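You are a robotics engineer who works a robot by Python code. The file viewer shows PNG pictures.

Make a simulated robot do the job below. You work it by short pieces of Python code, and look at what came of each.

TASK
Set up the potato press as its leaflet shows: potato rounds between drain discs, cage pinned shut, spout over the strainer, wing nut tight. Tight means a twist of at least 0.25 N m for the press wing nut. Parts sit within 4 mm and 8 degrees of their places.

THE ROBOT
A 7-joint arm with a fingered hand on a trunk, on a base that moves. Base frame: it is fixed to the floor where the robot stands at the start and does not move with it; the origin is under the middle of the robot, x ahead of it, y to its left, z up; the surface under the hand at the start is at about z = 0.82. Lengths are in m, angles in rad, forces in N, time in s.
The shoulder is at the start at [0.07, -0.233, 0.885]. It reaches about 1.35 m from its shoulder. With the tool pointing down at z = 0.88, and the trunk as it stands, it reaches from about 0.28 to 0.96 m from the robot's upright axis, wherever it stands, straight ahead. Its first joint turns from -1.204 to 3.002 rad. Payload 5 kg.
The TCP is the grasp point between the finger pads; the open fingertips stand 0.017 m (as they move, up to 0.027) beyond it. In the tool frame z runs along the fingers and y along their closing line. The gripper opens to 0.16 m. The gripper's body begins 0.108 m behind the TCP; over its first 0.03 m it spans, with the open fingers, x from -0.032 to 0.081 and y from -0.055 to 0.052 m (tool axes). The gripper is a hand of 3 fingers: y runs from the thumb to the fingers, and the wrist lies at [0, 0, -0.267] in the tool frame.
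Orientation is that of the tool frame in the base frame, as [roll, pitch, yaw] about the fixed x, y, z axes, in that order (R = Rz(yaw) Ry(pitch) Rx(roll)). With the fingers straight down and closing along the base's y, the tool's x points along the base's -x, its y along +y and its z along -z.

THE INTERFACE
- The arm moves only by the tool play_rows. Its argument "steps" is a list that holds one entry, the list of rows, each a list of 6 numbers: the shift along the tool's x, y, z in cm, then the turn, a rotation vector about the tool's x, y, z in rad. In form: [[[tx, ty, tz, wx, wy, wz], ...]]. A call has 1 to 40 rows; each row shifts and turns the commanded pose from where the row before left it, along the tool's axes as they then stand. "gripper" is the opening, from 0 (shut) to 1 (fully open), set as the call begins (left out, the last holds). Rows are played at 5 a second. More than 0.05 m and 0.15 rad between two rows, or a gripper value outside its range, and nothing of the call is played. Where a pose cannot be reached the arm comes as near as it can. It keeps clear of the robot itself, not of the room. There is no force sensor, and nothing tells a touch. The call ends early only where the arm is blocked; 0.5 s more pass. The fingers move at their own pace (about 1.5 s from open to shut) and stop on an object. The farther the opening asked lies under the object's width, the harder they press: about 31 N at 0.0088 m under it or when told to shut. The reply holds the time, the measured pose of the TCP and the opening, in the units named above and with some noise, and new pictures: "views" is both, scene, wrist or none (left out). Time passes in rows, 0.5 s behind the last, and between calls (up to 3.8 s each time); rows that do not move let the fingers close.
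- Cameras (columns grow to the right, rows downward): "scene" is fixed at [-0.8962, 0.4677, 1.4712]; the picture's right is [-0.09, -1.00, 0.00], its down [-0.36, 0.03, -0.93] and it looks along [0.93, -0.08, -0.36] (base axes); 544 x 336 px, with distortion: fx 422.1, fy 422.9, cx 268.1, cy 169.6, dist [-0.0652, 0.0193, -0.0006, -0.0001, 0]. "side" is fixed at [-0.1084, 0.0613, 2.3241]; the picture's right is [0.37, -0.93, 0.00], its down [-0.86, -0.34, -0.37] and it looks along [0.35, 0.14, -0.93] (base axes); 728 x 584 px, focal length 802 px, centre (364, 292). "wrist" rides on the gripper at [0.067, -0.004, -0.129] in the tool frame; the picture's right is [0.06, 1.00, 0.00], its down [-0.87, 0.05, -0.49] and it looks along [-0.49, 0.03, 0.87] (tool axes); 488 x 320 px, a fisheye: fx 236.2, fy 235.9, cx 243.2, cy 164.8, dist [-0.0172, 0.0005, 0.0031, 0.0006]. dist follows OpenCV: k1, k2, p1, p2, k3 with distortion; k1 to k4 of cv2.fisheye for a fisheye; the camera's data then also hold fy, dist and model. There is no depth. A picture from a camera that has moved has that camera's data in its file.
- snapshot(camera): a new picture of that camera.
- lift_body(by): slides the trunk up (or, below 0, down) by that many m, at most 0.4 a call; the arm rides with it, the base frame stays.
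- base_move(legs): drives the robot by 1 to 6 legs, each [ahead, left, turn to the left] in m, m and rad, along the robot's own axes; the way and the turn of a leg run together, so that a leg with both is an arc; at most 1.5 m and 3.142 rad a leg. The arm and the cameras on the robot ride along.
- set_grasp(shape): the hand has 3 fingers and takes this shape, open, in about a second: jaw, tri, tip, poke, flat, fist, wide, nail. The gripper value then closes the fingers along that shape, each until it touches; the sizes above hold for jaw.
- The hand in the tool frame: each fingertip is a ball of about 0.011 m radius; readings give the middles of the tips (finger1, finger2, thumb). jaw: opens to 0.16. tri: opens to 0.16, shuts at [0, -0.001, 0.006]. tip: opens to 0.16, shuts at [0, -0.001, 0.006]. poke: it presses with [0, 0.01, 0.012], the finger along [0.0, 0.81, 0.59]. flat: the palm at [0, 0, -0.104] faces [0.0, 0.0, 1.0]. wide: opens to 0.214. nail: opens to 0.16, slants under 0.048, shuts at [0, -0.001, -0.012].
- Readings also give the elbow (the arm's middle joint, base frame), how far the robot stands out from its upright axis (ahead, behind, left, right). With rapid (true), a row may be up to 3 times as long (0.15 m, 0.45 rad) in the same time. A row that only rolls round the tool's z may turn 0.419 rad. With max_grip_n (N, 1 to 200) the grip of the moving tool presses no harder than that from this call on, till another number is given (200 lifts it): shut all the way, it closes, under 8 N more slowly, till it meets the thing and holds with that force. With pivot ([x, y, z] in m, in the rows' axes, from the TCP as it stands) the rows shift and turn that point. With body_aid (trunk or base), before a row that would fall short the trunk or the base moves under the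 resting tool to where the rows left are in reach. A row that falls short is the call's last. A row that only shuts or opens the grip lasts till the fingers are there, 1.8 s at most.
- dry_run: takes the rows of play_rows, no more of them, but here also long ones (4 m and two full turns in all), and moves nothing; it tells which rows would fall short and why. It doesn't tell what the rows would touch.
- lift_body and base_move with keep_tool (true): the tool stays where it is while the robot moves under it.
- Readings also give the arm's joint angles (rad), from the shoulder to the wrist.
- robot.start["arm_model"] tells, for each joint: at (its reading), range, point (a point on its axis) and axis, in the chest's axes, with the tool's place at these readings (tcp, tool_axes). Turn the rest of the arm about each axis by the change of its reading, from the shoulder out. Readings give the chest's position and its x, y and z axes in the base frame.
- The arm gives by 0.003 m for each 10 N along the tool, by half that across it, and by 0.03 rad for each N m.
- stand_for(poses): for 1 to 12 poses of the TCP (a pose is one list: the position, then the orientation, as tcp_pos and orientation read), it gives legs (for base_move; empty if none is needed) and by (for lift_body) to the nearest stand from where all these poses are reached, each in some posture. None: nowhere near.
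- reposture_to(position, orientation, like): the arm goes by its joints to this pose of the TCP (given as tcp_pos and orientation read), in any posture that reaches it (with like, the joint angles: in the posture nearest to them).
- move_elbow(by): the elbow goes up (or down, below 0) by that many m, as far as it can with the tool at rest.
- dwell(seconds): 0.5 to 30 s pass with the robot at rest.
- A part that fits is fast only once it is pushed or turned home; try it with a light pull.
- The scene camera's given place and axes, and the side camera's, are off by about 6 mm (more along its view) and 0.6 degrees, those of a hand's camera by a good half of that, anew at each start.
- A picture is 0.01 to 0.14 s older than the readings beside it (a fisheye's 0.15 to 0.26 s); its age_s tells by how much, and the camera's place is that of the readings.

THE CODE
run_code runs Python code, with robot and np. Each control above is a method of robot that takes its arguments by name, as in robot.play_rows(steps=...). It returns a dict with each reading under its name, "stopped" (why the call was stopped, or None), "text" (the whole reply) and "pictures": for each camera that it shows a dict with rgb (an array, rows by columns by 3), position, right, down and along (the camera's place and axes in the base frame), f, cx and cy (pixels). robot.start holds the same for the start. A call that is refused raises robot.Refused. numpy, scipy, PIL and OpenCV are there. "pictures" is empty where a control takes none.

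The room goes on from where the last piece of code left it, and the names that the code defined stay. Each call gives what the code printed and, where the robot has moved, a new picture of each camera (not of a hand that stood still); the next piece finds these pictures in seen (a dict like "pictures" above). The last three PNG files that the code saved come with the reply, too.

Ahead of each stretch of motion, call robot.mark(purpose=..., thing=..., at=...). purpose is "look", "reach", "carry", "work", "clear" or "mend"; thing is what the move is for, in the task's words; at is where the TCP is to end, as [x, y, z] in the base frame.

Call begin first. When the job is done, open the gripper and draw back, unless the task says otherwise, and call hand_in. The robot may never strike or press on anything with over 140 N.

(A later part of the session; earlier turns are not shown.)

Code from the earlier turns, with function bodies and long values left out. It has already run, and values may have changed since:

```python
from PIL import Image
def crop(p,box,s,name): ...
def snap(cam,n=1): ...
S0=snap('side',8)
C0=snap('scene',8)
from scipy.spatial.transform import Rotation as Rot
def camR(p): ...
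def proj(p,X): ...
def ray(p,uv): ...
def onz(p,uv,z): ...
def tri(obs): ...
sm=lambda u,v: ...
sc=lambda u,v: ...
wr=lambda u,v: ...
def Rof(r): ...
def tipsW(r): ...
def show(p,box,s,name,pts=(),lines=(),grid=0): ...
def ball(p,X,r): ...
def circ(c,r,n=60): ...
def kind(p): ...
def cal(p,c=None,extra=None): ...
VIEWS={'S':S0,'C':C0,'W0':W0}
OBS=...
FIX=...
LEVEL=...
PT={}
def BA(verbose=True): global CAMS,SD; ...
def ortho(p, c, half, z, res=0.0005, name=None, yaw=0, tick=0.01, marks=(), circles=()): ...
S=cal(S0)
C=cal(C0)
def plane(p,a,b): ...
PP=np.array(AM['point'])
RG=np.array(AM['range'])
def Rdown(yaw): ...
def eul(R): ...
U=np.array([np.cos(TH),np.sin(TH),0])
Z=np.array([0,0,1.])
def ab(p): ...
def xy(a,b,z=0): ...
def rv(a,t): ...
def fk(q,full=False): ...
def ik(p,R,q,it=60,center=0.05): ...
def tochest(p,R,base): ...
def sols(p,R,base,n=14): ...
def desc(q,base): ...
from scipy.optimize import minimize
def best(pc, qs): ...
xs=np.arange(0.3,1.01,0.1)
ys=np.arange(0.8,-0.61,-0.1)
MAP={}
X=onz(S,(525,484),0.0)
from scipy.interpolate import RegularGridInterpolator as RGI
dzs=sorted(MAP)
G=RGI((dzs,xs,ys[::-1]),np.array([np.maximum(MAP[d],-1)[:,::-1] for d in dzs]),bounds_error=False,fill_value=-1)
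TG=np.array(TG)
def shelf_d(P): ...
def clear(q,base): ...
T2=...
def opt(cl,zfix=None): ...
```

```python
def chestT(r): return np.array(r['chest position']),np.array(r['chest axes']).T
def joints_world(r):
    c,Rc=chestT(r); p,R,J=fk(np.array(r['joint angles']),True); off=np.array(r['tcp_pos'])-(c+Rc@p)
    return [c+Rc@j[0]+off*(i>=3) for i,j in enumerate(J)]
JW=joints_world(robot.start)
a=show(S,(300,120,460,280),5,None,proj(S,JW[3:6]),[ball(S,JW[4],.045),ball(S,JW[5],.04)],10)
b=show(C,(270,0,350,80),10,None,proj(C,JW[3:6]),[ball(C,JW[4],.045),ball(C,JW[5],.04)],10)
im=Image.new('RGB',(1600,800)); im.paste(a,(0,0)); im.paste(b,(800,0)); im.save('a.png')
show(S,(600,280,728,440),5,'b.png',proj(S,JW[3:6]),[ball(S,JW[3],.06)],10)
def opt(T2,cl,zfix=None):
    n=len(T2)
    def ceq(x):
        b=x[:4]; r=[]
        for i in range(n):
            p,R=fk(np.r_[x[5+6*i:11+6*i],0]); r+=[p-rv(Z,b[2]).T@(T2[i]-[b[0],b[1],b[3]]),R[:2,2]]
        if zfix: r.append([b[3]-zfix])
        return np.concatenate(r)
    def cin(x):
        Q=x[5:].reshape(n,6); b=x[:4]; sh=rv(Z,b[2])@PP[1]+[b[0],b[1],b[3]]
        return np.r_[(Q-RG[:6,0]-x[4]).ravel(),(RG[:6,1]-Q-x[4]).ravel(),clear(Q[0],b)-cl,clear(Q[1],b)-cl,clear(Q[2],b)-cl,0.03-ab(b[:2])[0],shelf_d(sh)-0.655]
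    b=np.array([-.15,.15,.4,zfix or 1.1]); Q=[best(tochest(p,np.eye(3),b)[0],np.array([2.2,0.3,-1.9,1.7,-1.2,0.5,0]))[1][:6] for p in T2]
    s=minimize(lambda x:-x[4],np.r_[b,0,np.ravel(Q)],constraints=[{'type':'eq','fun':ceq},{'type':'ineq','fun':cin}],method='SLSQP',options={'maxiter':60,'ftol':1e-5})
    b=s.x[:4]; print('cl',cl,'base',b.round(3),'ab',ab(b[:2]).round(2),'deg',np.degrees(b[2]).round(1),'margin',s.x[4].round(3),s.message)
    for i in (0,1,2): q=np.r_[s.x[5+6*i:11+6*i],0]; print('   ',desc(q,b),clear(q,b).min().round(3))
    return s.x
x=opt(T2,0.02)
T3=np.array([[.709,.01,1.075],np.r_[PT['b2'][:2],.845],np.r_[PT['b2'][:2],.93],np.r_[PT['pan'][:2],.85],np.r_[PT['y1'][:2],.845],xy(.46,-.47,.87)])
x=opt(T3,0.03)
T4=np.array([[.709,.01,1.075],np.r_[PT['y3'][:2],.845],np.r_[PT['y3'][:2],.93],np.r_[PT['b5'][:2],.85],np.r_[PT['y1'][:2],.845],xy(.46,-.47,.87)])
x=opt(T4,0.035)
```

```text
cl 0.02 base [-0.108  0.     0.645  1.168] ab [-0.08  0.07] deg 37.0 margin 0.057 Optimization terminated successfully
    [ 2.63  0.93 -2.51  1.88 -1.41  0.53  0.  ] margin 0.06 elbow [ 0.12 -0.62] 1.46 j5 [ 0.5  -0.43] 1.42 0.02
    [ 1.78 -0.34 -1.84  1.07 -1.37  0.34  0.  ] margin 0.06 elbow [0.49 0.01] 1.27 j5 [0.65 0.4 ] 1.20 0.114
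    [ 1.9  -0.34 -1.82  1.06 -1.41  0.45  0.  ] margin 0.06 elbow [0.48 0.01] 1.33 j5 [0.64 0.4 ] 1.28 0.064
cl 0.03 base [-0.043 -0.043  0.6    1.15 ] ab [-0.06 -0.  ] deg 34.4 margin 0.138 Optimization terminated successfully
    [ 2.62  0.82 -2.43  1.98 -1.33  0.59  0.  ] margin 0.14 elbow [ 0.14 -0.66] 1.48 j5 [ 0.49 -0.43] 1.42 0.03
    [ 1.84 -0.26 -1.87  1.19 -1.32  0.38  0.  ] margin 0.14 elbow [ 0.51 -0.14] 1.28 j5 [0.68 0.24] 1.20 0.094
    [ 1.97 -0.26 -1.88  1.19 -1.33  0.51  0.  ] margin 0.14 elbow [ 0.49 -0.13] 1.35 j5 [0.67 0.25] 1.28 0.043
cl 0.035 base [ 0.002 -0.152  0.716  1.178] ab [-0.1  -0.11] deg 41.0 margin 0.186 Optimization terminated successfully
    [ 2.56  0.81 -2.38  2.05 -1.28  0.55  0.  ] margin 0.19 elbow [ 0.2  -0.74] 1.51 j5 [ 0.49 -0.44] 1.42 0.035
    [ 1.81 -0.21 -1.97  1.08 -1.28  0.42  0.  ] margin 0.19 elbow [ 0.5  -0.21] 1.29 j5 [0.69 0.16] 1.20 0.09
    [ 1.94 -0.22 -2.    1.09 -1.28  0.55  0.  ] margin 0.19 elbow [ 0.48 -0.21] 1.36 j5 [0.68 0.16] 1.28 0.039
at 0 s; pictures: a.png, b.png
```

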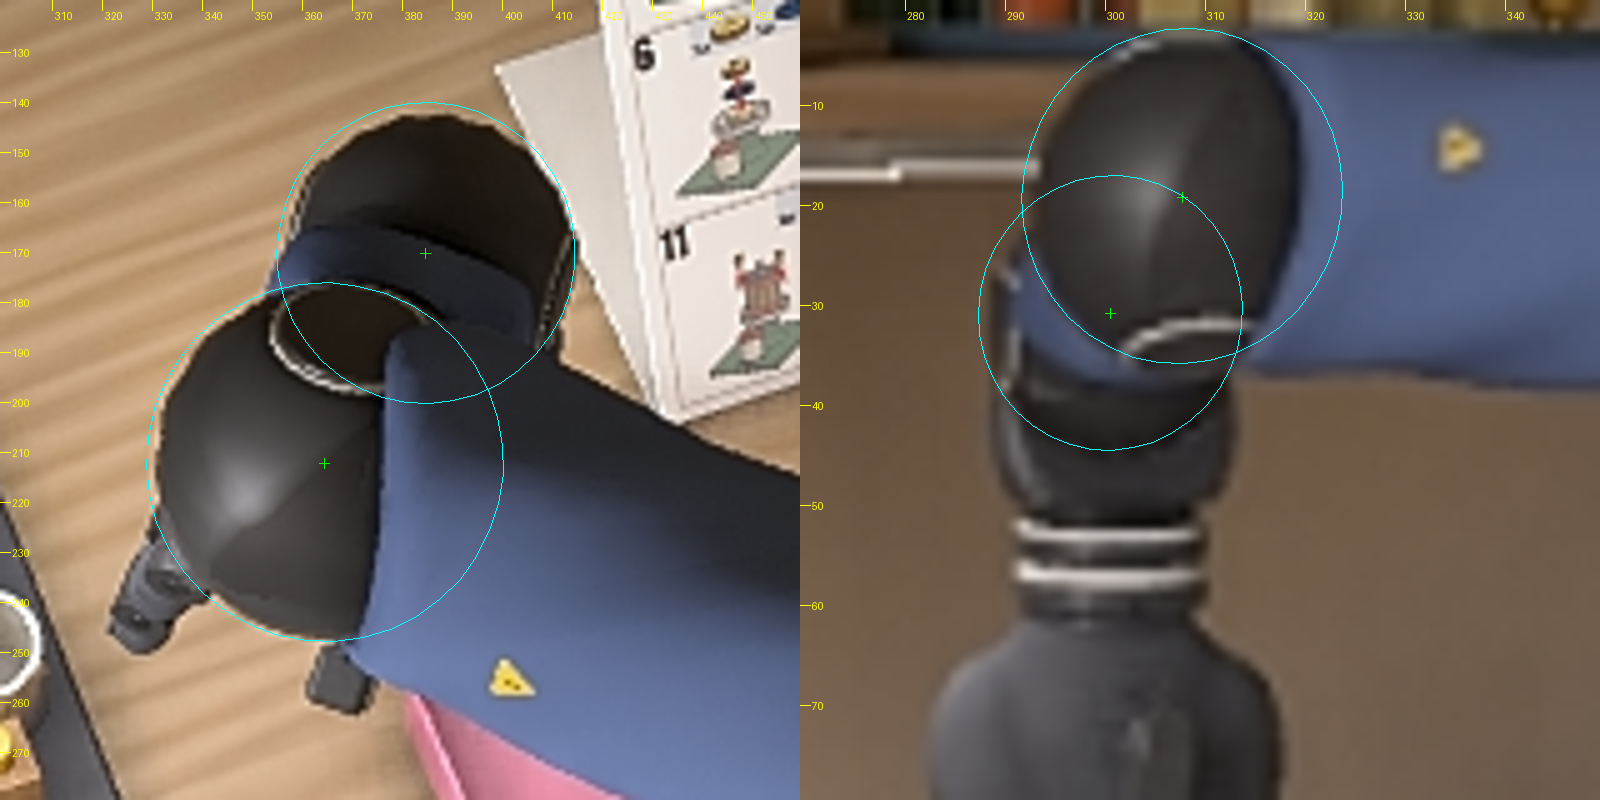

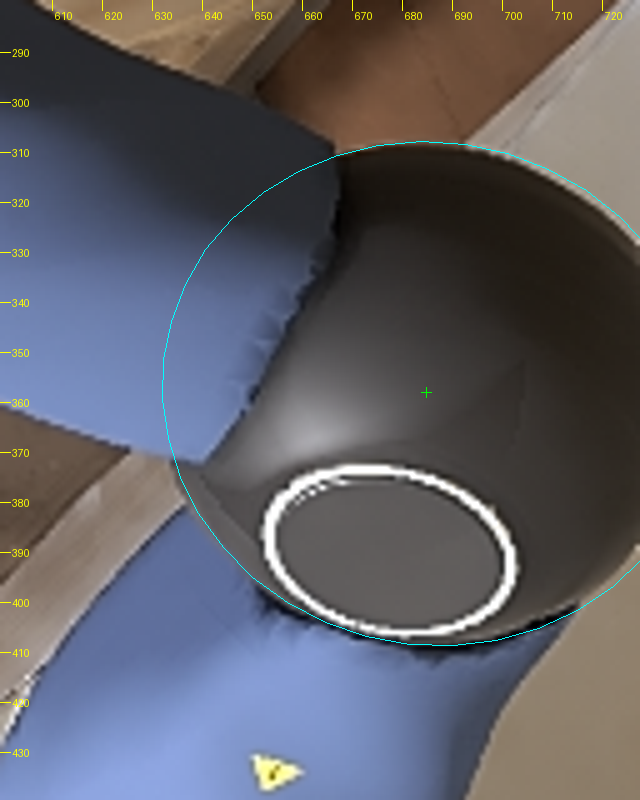

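```python
LOG=[]
def keep(r):
    global ST
    ST=r; LOG.append({k:v for k,v in r.items() if k not in('pictures','text')}); return r
def brief(r):
    R=Rof(r); JW=joints_world(r); t=np.linspace(0,1,8)[:,None]
    cl=min((shelf_d(JW[3]+(JW[4]-JW[3])*t)-(0.06-0.016*t[:,0])).min(),shelf_d(JW[5])[0]-.04)
    print('t',r['clock'],'tcp',r['tcp_pos'],'ab',ab(r['tcp_pos']),'yaw',round(np.degrees(np.arctan2(-R[1,0],-R[0,0])),2),'lean',R[:2,2].round(4),'w',r['width'],'stopped',r['stopped'],'q',r['joint angles'],'shelf',round(cl,3))
robot.mark(purpose='reach',thing='cup (take the stand for the job)',at=[0.084,0.44,1.11])
r=keep(robot.base_move(legs=[[-0.104,0.035,0.645]])); print(r['text']); brief(r)
```

```text
clock: 2.2
tcp_pos: [0.0919, 0.4377, 1.1103]
orientation: [3.138, -0.002, -2.514]
width: 0.1598
shape: jaw
fingertips: [[0.0146, 0.0901, 0.0064], [-0.0148, 0.0895, 0.0056], [0.0007, -0.0918, 0.005]]
joint angles: [2.735, -0.007, -1.632, 1.585, -1.461, 1.161, 1.625]
elbow: [0.244, 0.0161, 1.3993]
trunk travel left (down, up): [-0.275, 0.665]
robot x, y, heading: [-0.1087, 0.0002, 0.627]
stands out: [0.471, 0.28, 0.338, 0.304]
chest position: [-0.1065, 0.0015, 0.8845]
chest axes: [[0.8088, 0.5881, -0.0028], [-0.5881, 0.8088, 0.0011], [0.0029, 0.0008, 1.0]]
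t 2.2 tcp [0.0919, 0.4377, 1.1103] ab [0.3623 0.2622] yaw 35.96 lean [-0.0037  0.0017] w 0.1598 stopped None q [2.735, -0.007, -1.632, 1.585, -1.461, 1.161, 1.625] shelf 0.173
at 2 s; pictures: scene, wrist, side
```

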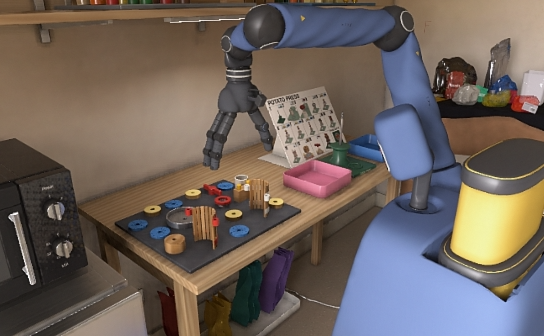

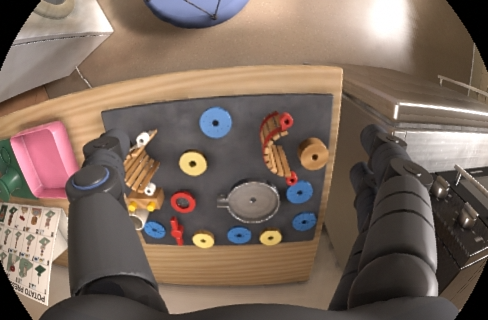

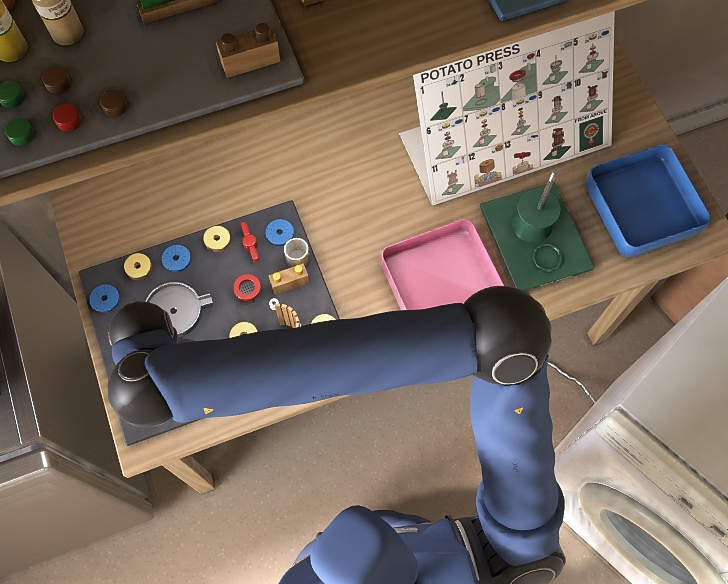

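```python
S1=snap('side',8); C1=snap('scene',8); W1=snap('wrist',8); R1=ST
VIEWS.update(S1=S1,C1=C1,W1=W1)
w=cal(W1); names=list(PT)
show(W1,(90,85,350,265),6,'a.png',proj(w,[PT[n] for n in names]),grid=10)
show(S1,(470,160,610,300),8,'b.png',proj(cal(S1),[PT['rodtop'],PT['rodbot']]),grid=10)
T1=tipsW(R1)
show(C1,(190,90,390,210),8,'c.png',proj(cal(C1),[PT['rodtop'],PT['rodbot'],*T1]),[ball(cal(C1),X,.011) for X in T1],grid=10)
```

```text
at 2 s; pictures: a.png, b.png, c.png
```

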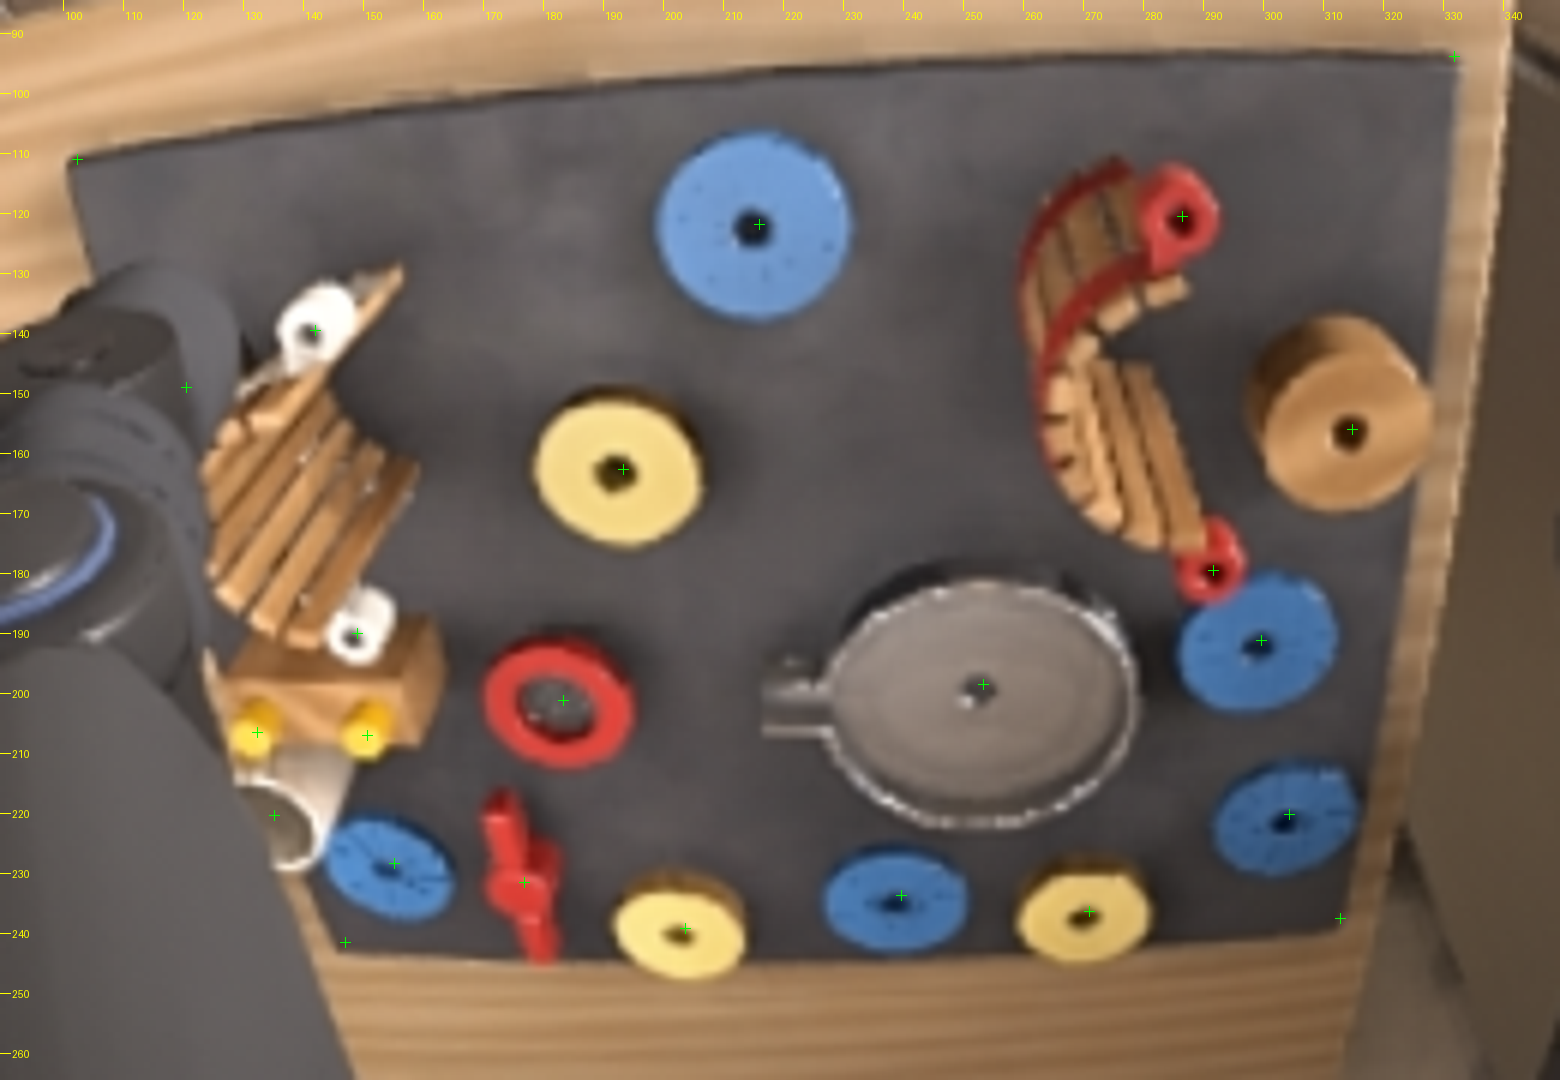

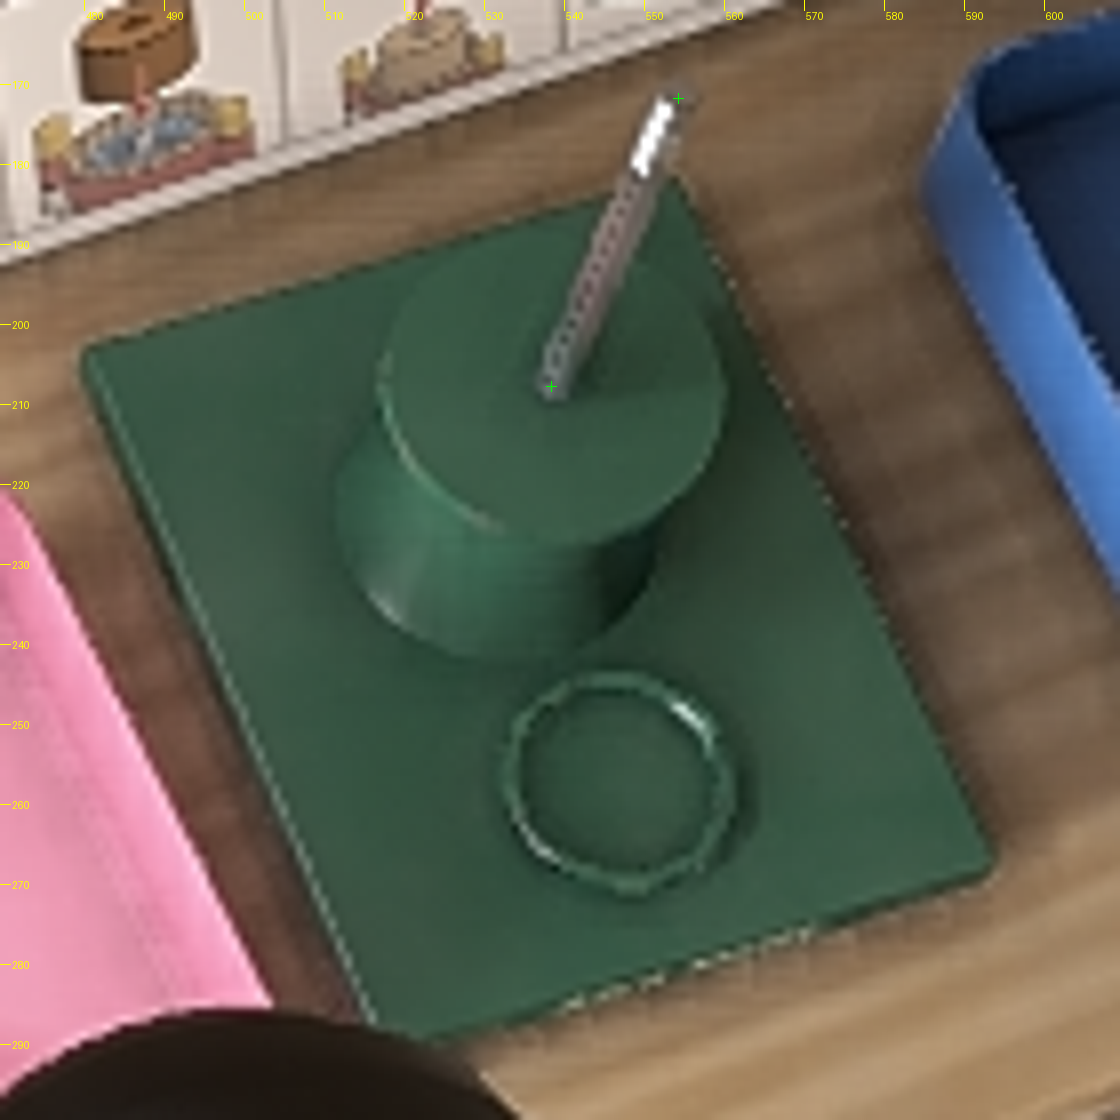

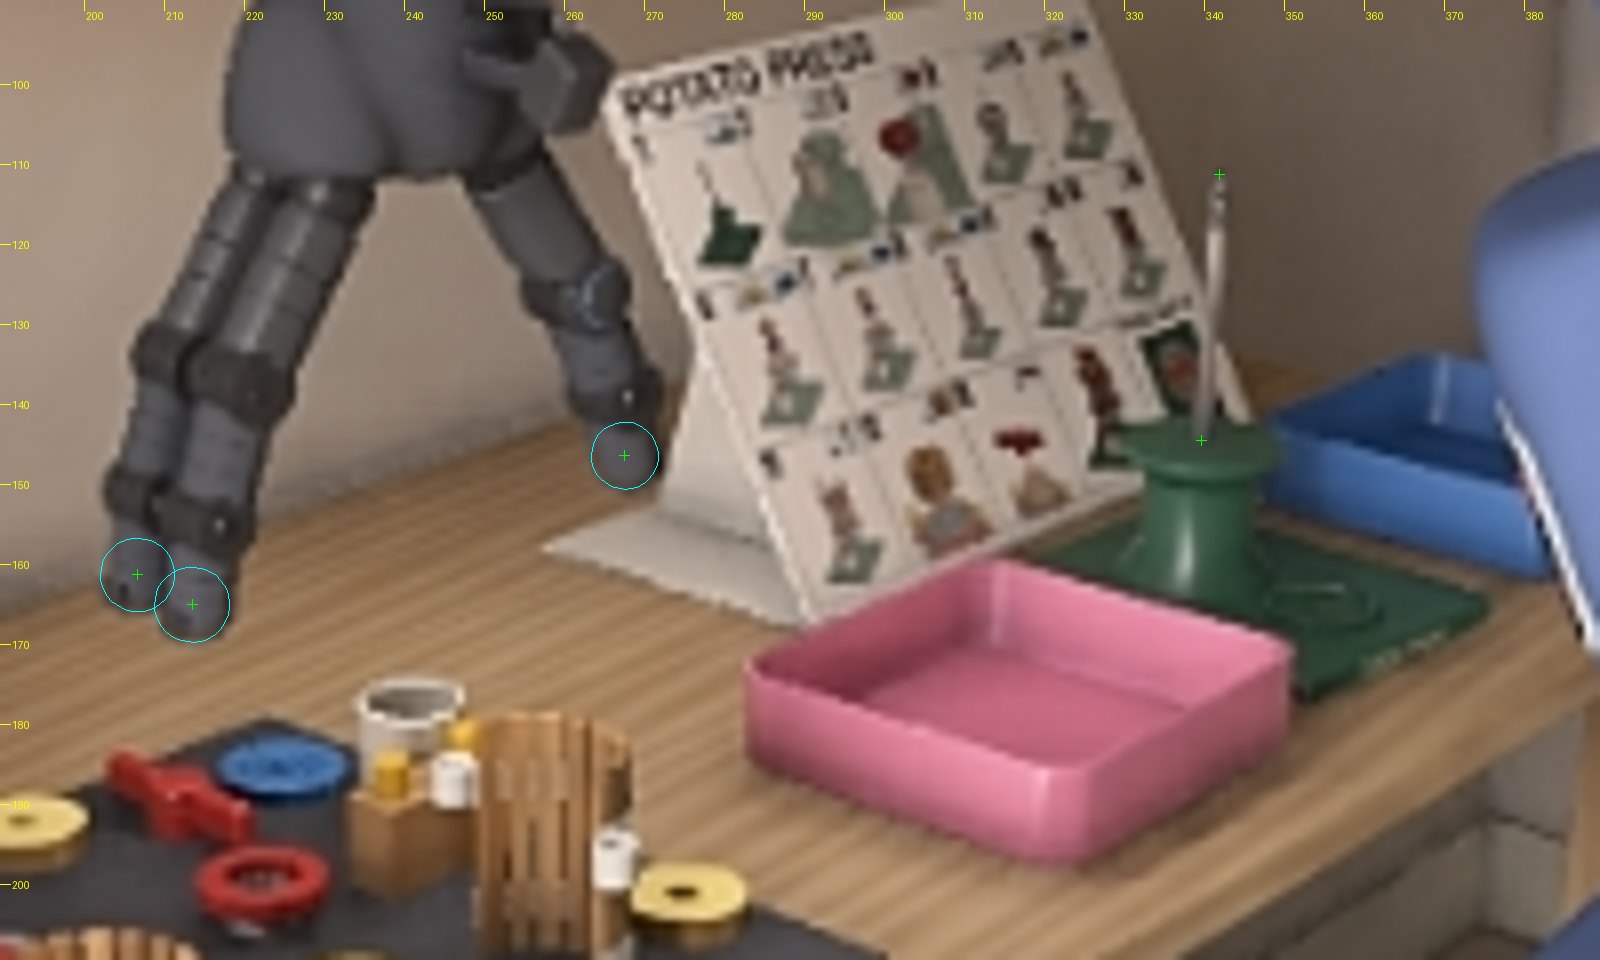

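```python
def z2(box,s): return lambda u,v:np.array([box[0]+u/s-.5,box[1]+v/s-.5])
f=z2((90,85),6)
new={'b5':f(753,228),'y2':f(616,473),'rl2':f(1182,219),'rl1':f(1213,572),'block':f(1350,433),'wl2':f(311,335),'wl1':f(352,639),'str':f(558,705),'pan':f(979,690),'b4':f(1258,645),'b3':f(1285,821),'y4':f(1083,917),'b2':f(895,902),'y3':f(680,935),'b1':f(389,869),'nut':f(518,888),'pin1':f(364,741),'pin2':f(251,739),'matc1':f(67,160),'matc2':f(1458,62),'matc3':f(1345,928),'matc4':f(336,950)}
for k,uv in new.items(): OBS.append(('W1',k,uv,1.0 if k[:3]=='mat' else .5))
f=z2((470,160),8); g=z2((190,90),8)
OBS+=[('S','ring',f(618,782),.5),('C','ring',g(1324,604),.7),('S','bc1',f(996,858),.5),('C','bc1',g(1487,598),.7),('S','bc2',f(80,353),.5),('S','bc3',f(673,175),.7)]
LEVEL.append(['bc1','bc2','bc3'])
FIX+=[('C',T1[0],g(190,604),.7),('C',T1[1],g(136,573),.7),('C',T1[2],g(628,456),.7)]
BA()
for n in PT: print(n,PT[n],ab(PT[n]),SD[n])
```

```text
side [-0.0013 -0.0027  0.0087 -0.0041  0.0025 -0.0004] sd [0.004  0.0044 0.0037 0.003  0.0027 0.0025]
scene [ 0.0034  0.006  -0.001  -0.018   0.0079  0.0041] sd [0.0032 0.0032 0.0041 0.0027 0.0026 0.0027]
wrist [-0.0018  0.0009  0.0003 -0.002   0.0027  0.0027] sd [0.001  0.001  0.0013 0.0028 0.0026 0.0023]
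S rms 0.17 [] 
C rms 0.22 [] 
W0 rms 0.25 [] [-0.0001  0.0001 -0.     -0.0004 -0.0004  0.0002]
W1 rms 0.32 [] [ 0.     -0.0001  0.0001  0.0003  0.0005 -0.0001]
fix [('C', [0.3, 0.2]), ('C', [-0.1, -0.5]), ('S', [-0.3, -0.5]), ('W0', [-0.7, 0.8]), ('W0', [-0.4, -0.9]), ('W0', [-0.4, -0.1]), ('C', [0.2, 0.1]), ('C', [0.1, 0.3]), ('C', [-0.4, -0.0])]
b1 [0.5022 0.4846 0.8396] [0.6976 0.021 ] [0.002  0.0015 0.0018]
b2 [0.3726 0.6553 0.8397] [0.7164 0.2345] [0.0018 0.0017 0.0017]
b3 [0.2428 0.7483 0.8396] [0.6828 0.3907] [0.0018 0.002  0.0017]
b4 [0.1912 0.6749 0.8396] [0.5953 0.3711] [0.0016 0.0017 0.0017]
b5 [0.1797 0.4451 0.8396] [0.4323 0.2087] [0.0013 0.0012 0.0017]
block [0.1079 0.6227 0.8626] [0.4986 0.3883] [0.0015 0.0016 0.0021]
cup [0.4606 0.4262 0.8862] [0.6275 0.0059] [0.0017 0.0015 0.0024]
matc1 [0.3066 0.2407 0.8292] [ 0.3888 -0.028 ] [0.0013 0.001  0.0018]
matc2 [0.0015 0.5745 0.8292] [0.3874 0.4242] [0.0016 0.0016 0.0018]
matc3 [0.2769 0.8265 0.8292] [0.7606 0.4256] [0.0022 0.0023 0.0018]
matc4 [0.5831 0.4917 0.8292] [ 0.7623 -0.0281] [0.0023 0.0018 0.0018]
nut [0.4539 0.5274 0.8555] [0.6906 0.0852] [0.0021 0.0017 0.0024]
pan [0.2688 0.61   0.8384] [0.6091 0.2708] [0.0017 0.0016 0.0021]
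pin1 [0.3933 0.4379 0.889 ] [0.5856 0.0597] [0.0015 0.0013 0.0017]
pin2 [0.4229 0.4045 0.889 ] [0.585  0.0151] [0.0015 0.0012 0.0018]
rl1 [0.1484 0.5828 0.9317] [0.5017 0.3316] [0.0014 0.0014 0.0016]
rl2 [0.0835 0.5079 0.9317] [0.4033 0.3198] [0.0013 0.0012 0.0016]
rodbot [0.7081 0.0102 0.9086] [ 0.531  -0.4685] [0.003  0.0017 0.0034]
rodtop [0.7081 0.0102 1.0486] [ 0.531  -0.4685] [0.003  0.0017 0.0031]
str [0.3631 0.4925 0.8521] [0.5999 0.1204] [0.0016 0.0014 0.002 ]
wl1 [0.3331 0.414  0.9142] [0.525  0.0825] [0.0013 0.0011 0.0016]
wl2 [0.2511 0.3576 0.9143] [0.4263 0.0959] [0.0013 0.001  0.0017]
y1 [0.3444 0.3195 0.8466] [0.4698 0.0049] [0.0014 0.0011 0.0017]
y2 [0.2721 0.4589 0.8466] [0.51   0.1567] [0.0014 0.0012 0.0017]
y3 [0.4406 0.5958 0.8466] [0.7267 0.1448] [0.0018 0.0017 0.0017]
y4 [0.3269 0.7165 0.8466] [0.7238 0.3106] [0.0019 0.0019 0.0017]
bc1 [ 0.6651 -0.1356  0.8326] [ 0.4011 -0.5475] [0.0037 0.0022 0.0049]
bc2 [0.7163 0.1244 0.8326] [ 0.6138 -0.3895] [0.0038 0.0019 0.005 ]
bc3 [ 0.8236 -0.0042  0.8326] [ 0.6068 -0.5569] [0.0045 0.0024 0.005 ]
ring [ 0.6459 -0.0405  0.841 ] [ 0.4509 -0.4643] [0.0035 0.0019 0.0047]
at 2 s; pictures: none, as the robot has not moved
```

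```python
robot.mark(purpose='reach',thing='cup (raise the trunk for the job)',at=[0.092,0.438,1.11])
r=keep(robot.lift_body(by=0.28,keep_tool=True)); print(r['text']); brief(r)
def D(deg): return Rdown(np.radians(deg))
def rows_from(p,R,poses):
    rows=[]
    for p2,R2 in poses:
        rows.append([float(x) for x in np.r_[100*R.T@(p2-p),Rot.from_matrix(R.T@R2).as_rotvec()]]); p,R=p2,R2
    return rows
def dry(way):
    rr=robot.dry_run(steps=[rows_from(np.array(ST['tcp_pos']),Rof(ST),way)]); return rr['text'].split('\nfingertips')[0]
for k in ['b3','y4','block','b4','b1','y1','cup']:
    print(k,dry([(np.r_[PT[k][:2],.95],D(42)),(np.r_[PT[k][:2],.847],D(42))]))
print('rod',dry([(xy(.48,0,1.0),D(42)),(xy(.48,-.3,1.07),D(42)),(np.r_[PT['rodtop'][:2],1.075],D(42)),(np.r_[PT['rodtop'][:2],.93],D(42))]))
print('ring',dry([(xy(.48,0,1.0),D(42)),(np.r_[PT['ring'][:2],.97],D(42)),(np.r_[PT['ring'][:2],.88],D(42))]))
```

```text
clock: 6.9
tcp_pos: [0.0923, 0.4364, 1.1098]
orientation: [3.138, -0.002, -2.514]
width: 0.1598
shape: jaw
fingertips: [[0.0146, 0.0901, 0.0064], [-0.0148, 0.0895, 0.0056], [0.0007, -0.0918, 0.005]]
joint angles: [2.323, -0.002, -1.55, 2.012, -1.204, 0.672, 2.152]
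elbow: [0.3931, 0.1224, 1.5486]
trunk travel left (down, up): [-0.555, 0.385]
robot x, y, heading: [-0.1085, 0.0002, 0.627]
stands out: [0.582, 0.28, 0.339, 0.304]
chest position: [-0.1054, 0.0018, 1.1628]
chest axes: [[0.8094, 0.5873, -0.0035], [-0.5873, 0.8094, 0.0009], [0.0034, 0.0013, 1.0]]
t 6.9 tcp [0.0923, 0.4364, 1.1098] ab [0.3617 0.261 ] yaw 35.96 lean [-0.0037  0.0017] w 0.1598 stopped None q [2.323, -0.002, -1.55, 2.012, -1.204, 0.672, 2.152] shelf 0.154
b3 every row is in reach
y4 every row is in reach
block every row is in reach
b4 every row is in reach
b1 every row is in reach
y1 every row is in reach
cup every row is in reach
rod every row is in reach
ring every row is in reach
at 7 s; pictures: scene, wrist, side
```

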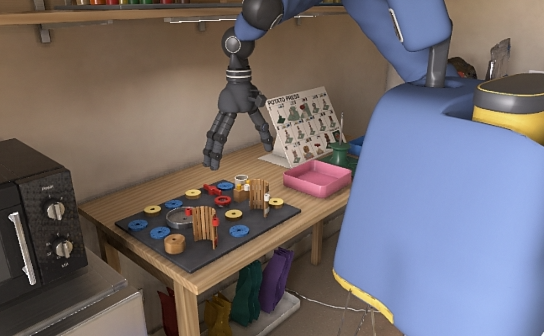

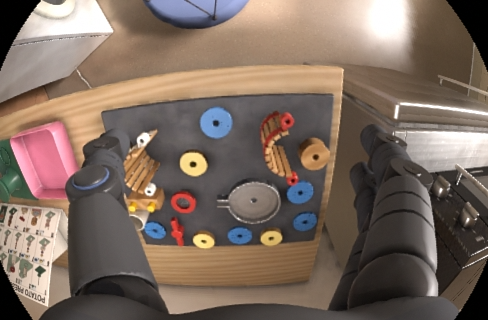

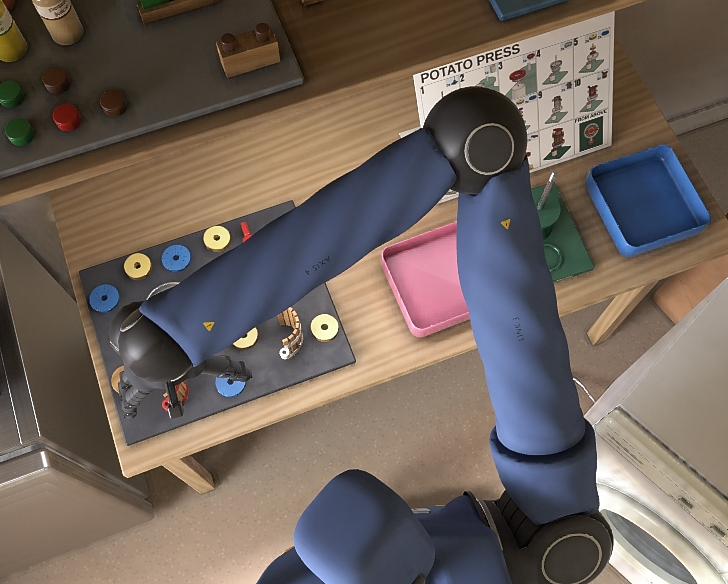

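```python
from scipy.spatial.transform import Slerp
from scipy.ndimage import gaussian_filter1d
CMD=[np.array(ST['tcp_pos'],float),Rof(ST)]
def plan(way,v=0.045,w=0.13,acc=0.018,blend=0.02,start=None):
    p0,R0=CMD if start is None else start
    P=[np.array(p0)]+[np.array(a,float) for a,b in way]; Rs=[R0]+[b for a,b in way]
    d=[]; dense=[]; rv_=[]
    Pd=[P[0]]; Rd=[Rs[0]]
    for i in range(len(P)-1):
        e=Rot.from_matrix(Rs[i].T@Rs[i+1]).as_rotvec(); ang=np.linalg.norm(e)
        L=max(np.linalg.norm(P[i+1]-P[i]),ang*v/w,1e-5); n=max(2,int(L/0.001))
        for t in np.linspace(0,1,n+1)[1:]:
            Pd.append(P[i]+(P[i+1]-P[i])*t); Rd.append(Rs[i]@Rot.from_rotvec(e*t).as_matrix())
    Pd=np.array(Pd); Rd=np.array(Rd)
    if len(way)>1 and blend>0:
        k=min(int(4*blend/0.001),len(Pd)-1)
        ext=np.r_[2*Pd[0]-Pd[k:0:-1],Pd,2*Pd[-1]-Pd[-2:-k-2:-1]]
        Pd=gaussian_filter1d(ext,blend/0.001,axis=0)[k:k+len(Pd)]; Pd[0]=P[0]; Pd[-1]=P[-1]
    ang=Rot.from_matrix(np.einsum('nji,njk->nik',Rd[:-1],Rd[1:])).magnitude()
    s=np.r_[0,np.cumsum(np.maximum(np.maximum(np.linalg.norm(np.diff(Pd,axis=0),axis=1),ang*v/w),1e-9))]
    L=s[-1]; n=1
    while True:
        st=np.minimum(v,acc*np.minimum(np.arange(1,n+1),np.arange(n,0,-1)))
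        if st.sum()>=L-1e-9: break
        n+=1
    S_=np.minimum(np.cumsum(st*L/st.sum()),L); sl=Slerp(s,Rot.from_matrix(Rd))
    return [(np.array([np.interp(x,s,Pd[:,j]) for j in range(3)]),sl(x).as_matrix()) for x in S_]
def simclear(poses):
    c,Rc=chestT(ST); q=np.array(ST['joint angles']); out=[]
    for p,R in poses:
        q,e=ik(Rc.T@(p-c),Rc.T@R,q,it=8,center=0.0); _,_,J=fk(q,True); Wd=[c+Rc@j[0] for j in J]; t=np.linspace(0,1,10)[:,None]
        out.append(min((shelf_d(Wd[3]+(Wd[4]-Wd[3])*t)-(0.06-0.016*t[:,0])).min(),shelf_d(Wd[5])[0]-.04))
    return np.array(out),q
def play(poses,g=None,pad=0,**kw):
    rows=rows_from(CMD[0],CMD[1],poses)+[[0.]*6]*pad
    if g is not None: kw['gripper']=float(np.clip(g/0.16,0,1))
    r=keep(robot.play_rows(steps=[rows],**kw))
    if poses: CMD[0],CMD[1]=np.array(poses[-1][0]),poses[-1][1]
    brief(r); e=np.array(r['tcp_pos'])-CMD[0]; er=Rot.from_matrix(Rof(r)@CMD[1].T).as_rotvec()
    print('   rows',len(rows),'err mm (a,b,z)',(1000*np.r_[ab(e),e[2]]).round(1),'rot mrad',(1000*np.r_[ab(er),er[2]]).round(1))
    if r['stopped']: print(r['text'])
    return r
def go(way,g=None,pad=0,v=0.045,w=0.13,acc=0.018,blend=0.02,**kw):
    return play(plan(way,v,w,acc,blend),g,pad,**kw)
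cup=PT['cup']
way=[(xy(.56,.07,.985),D(27)),(np.r_[cup[:2],.93],D(25))]
pl=plan(way); print(len(pl),simclear(pl))
robot.mark(purpose='reach',thing='cup',at=[float(cup[0]),float(cup[1]),0.875])
r=go(way,g=0.07)
```

```text
11 (array([0.1486, 0.1379, 0.1261, 0.1121, 0.0934, 0.0727, 0.0562, 0.0458, 0.0417, 0.0419, 0.042 ]), array([ 2.0886,  0.3111, -2.009 ,  1.8509, -1.178 ,  0.3985,  1.7015]))
t 10.1 tcp [0.4591, 0.4278, 0.9345] ab [0.6275 0.008 ] yaw 24.9 lean [ 0.0019 -0.0042] w 0.0699 stopped None q [2.096, 0.302, -2.004, 1.854, -1.185, 0.405, 1.714] shelf 0.038
   rows 11 err mm (a,b,z) [-0.   2.1  4.5] rot mrad [-4.4  1.4 -1.7]
at 10 s; pictures: scene, wrist, side
```

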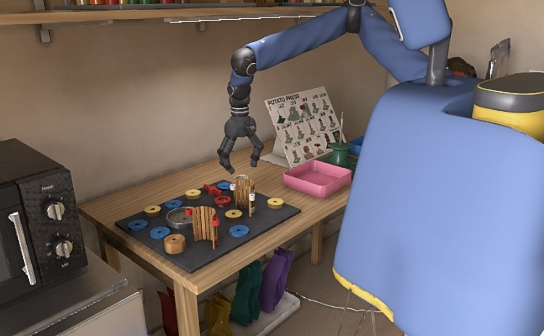

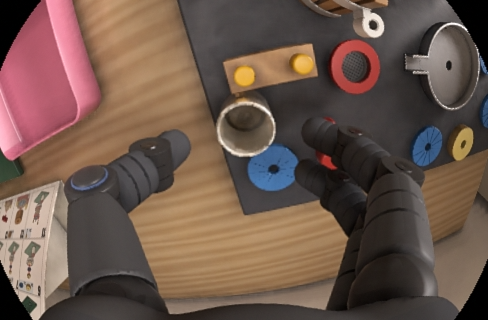

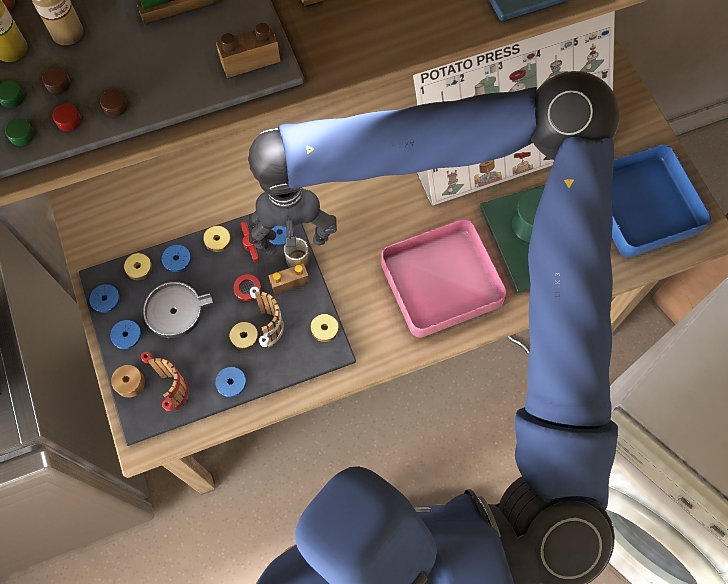

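```python
S2=snap('side',6); C2=snap('scene',6); W2=snap('wrist',6); R2=ST
VIEWS.update(S2=S2,C2=C2,W2=W2)
print(r['text'])
a=show(S2,(210,200,350,400),5,None,grid=10); b=show(S0,(210,200,350,400),5,None,grid=10)
im=Image.new('RGB',(1400,1000)); im.paste(a,(0,0)); im.paste(b,(700,0)); im.save('a.png')
a=show(C2,(200,130,300,230),8,None,grid=10); b=show(C1,(200,130,300,230),8,None,grid=10)
im=Image.new('RGB',(1600,800)); im.paste(a,(0,0)); im.paste(b,(800,0)); im.save('b.png')
show(W2,(150,0,488,230),5,'c.png',proj(cal(W2),list(PT.values())),[ball(cal(W2),X,.011) for X in tipsW(R2)],grid=10)
```

```text
clock: 10.1
tcp_pos: [0.4591, 0.4278, 0.9345]
orientation: [-3.137, 0.0, -2.707]
width: 0.0699
shape: jaw
fingertips: [[0.0141, 0.0444, 0.0062], [-0.0146, 0.0444, 0.0056], [-0.0007, -0.0472, 0.0046]]
joint angles: [2.096, 0.302, -2.004, 1.854, -1.185, 0.405, 1.714]
elbow: [0.5534, 0.0278, 1.4224]
joints allow a turn about the tool's z of: [1.222, -4.887]
trunk travel left (down, up): [-0.555, 0.385]
robot x, y, heading: [-0.1085, 0.0002, 0.627]
stands out: [0.762, 0.28, 0.28, 0.456]
chest position: [-0.1024, 0.0009, 1.1642]
chest axes: [[0.8094, 0.5872, -0.0047], [-0.5872, 0.8094, 0.0022], [0.0051, 0.0009, 1.0]]
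at 10 s; pictures: a.png, b.png, c.png
```

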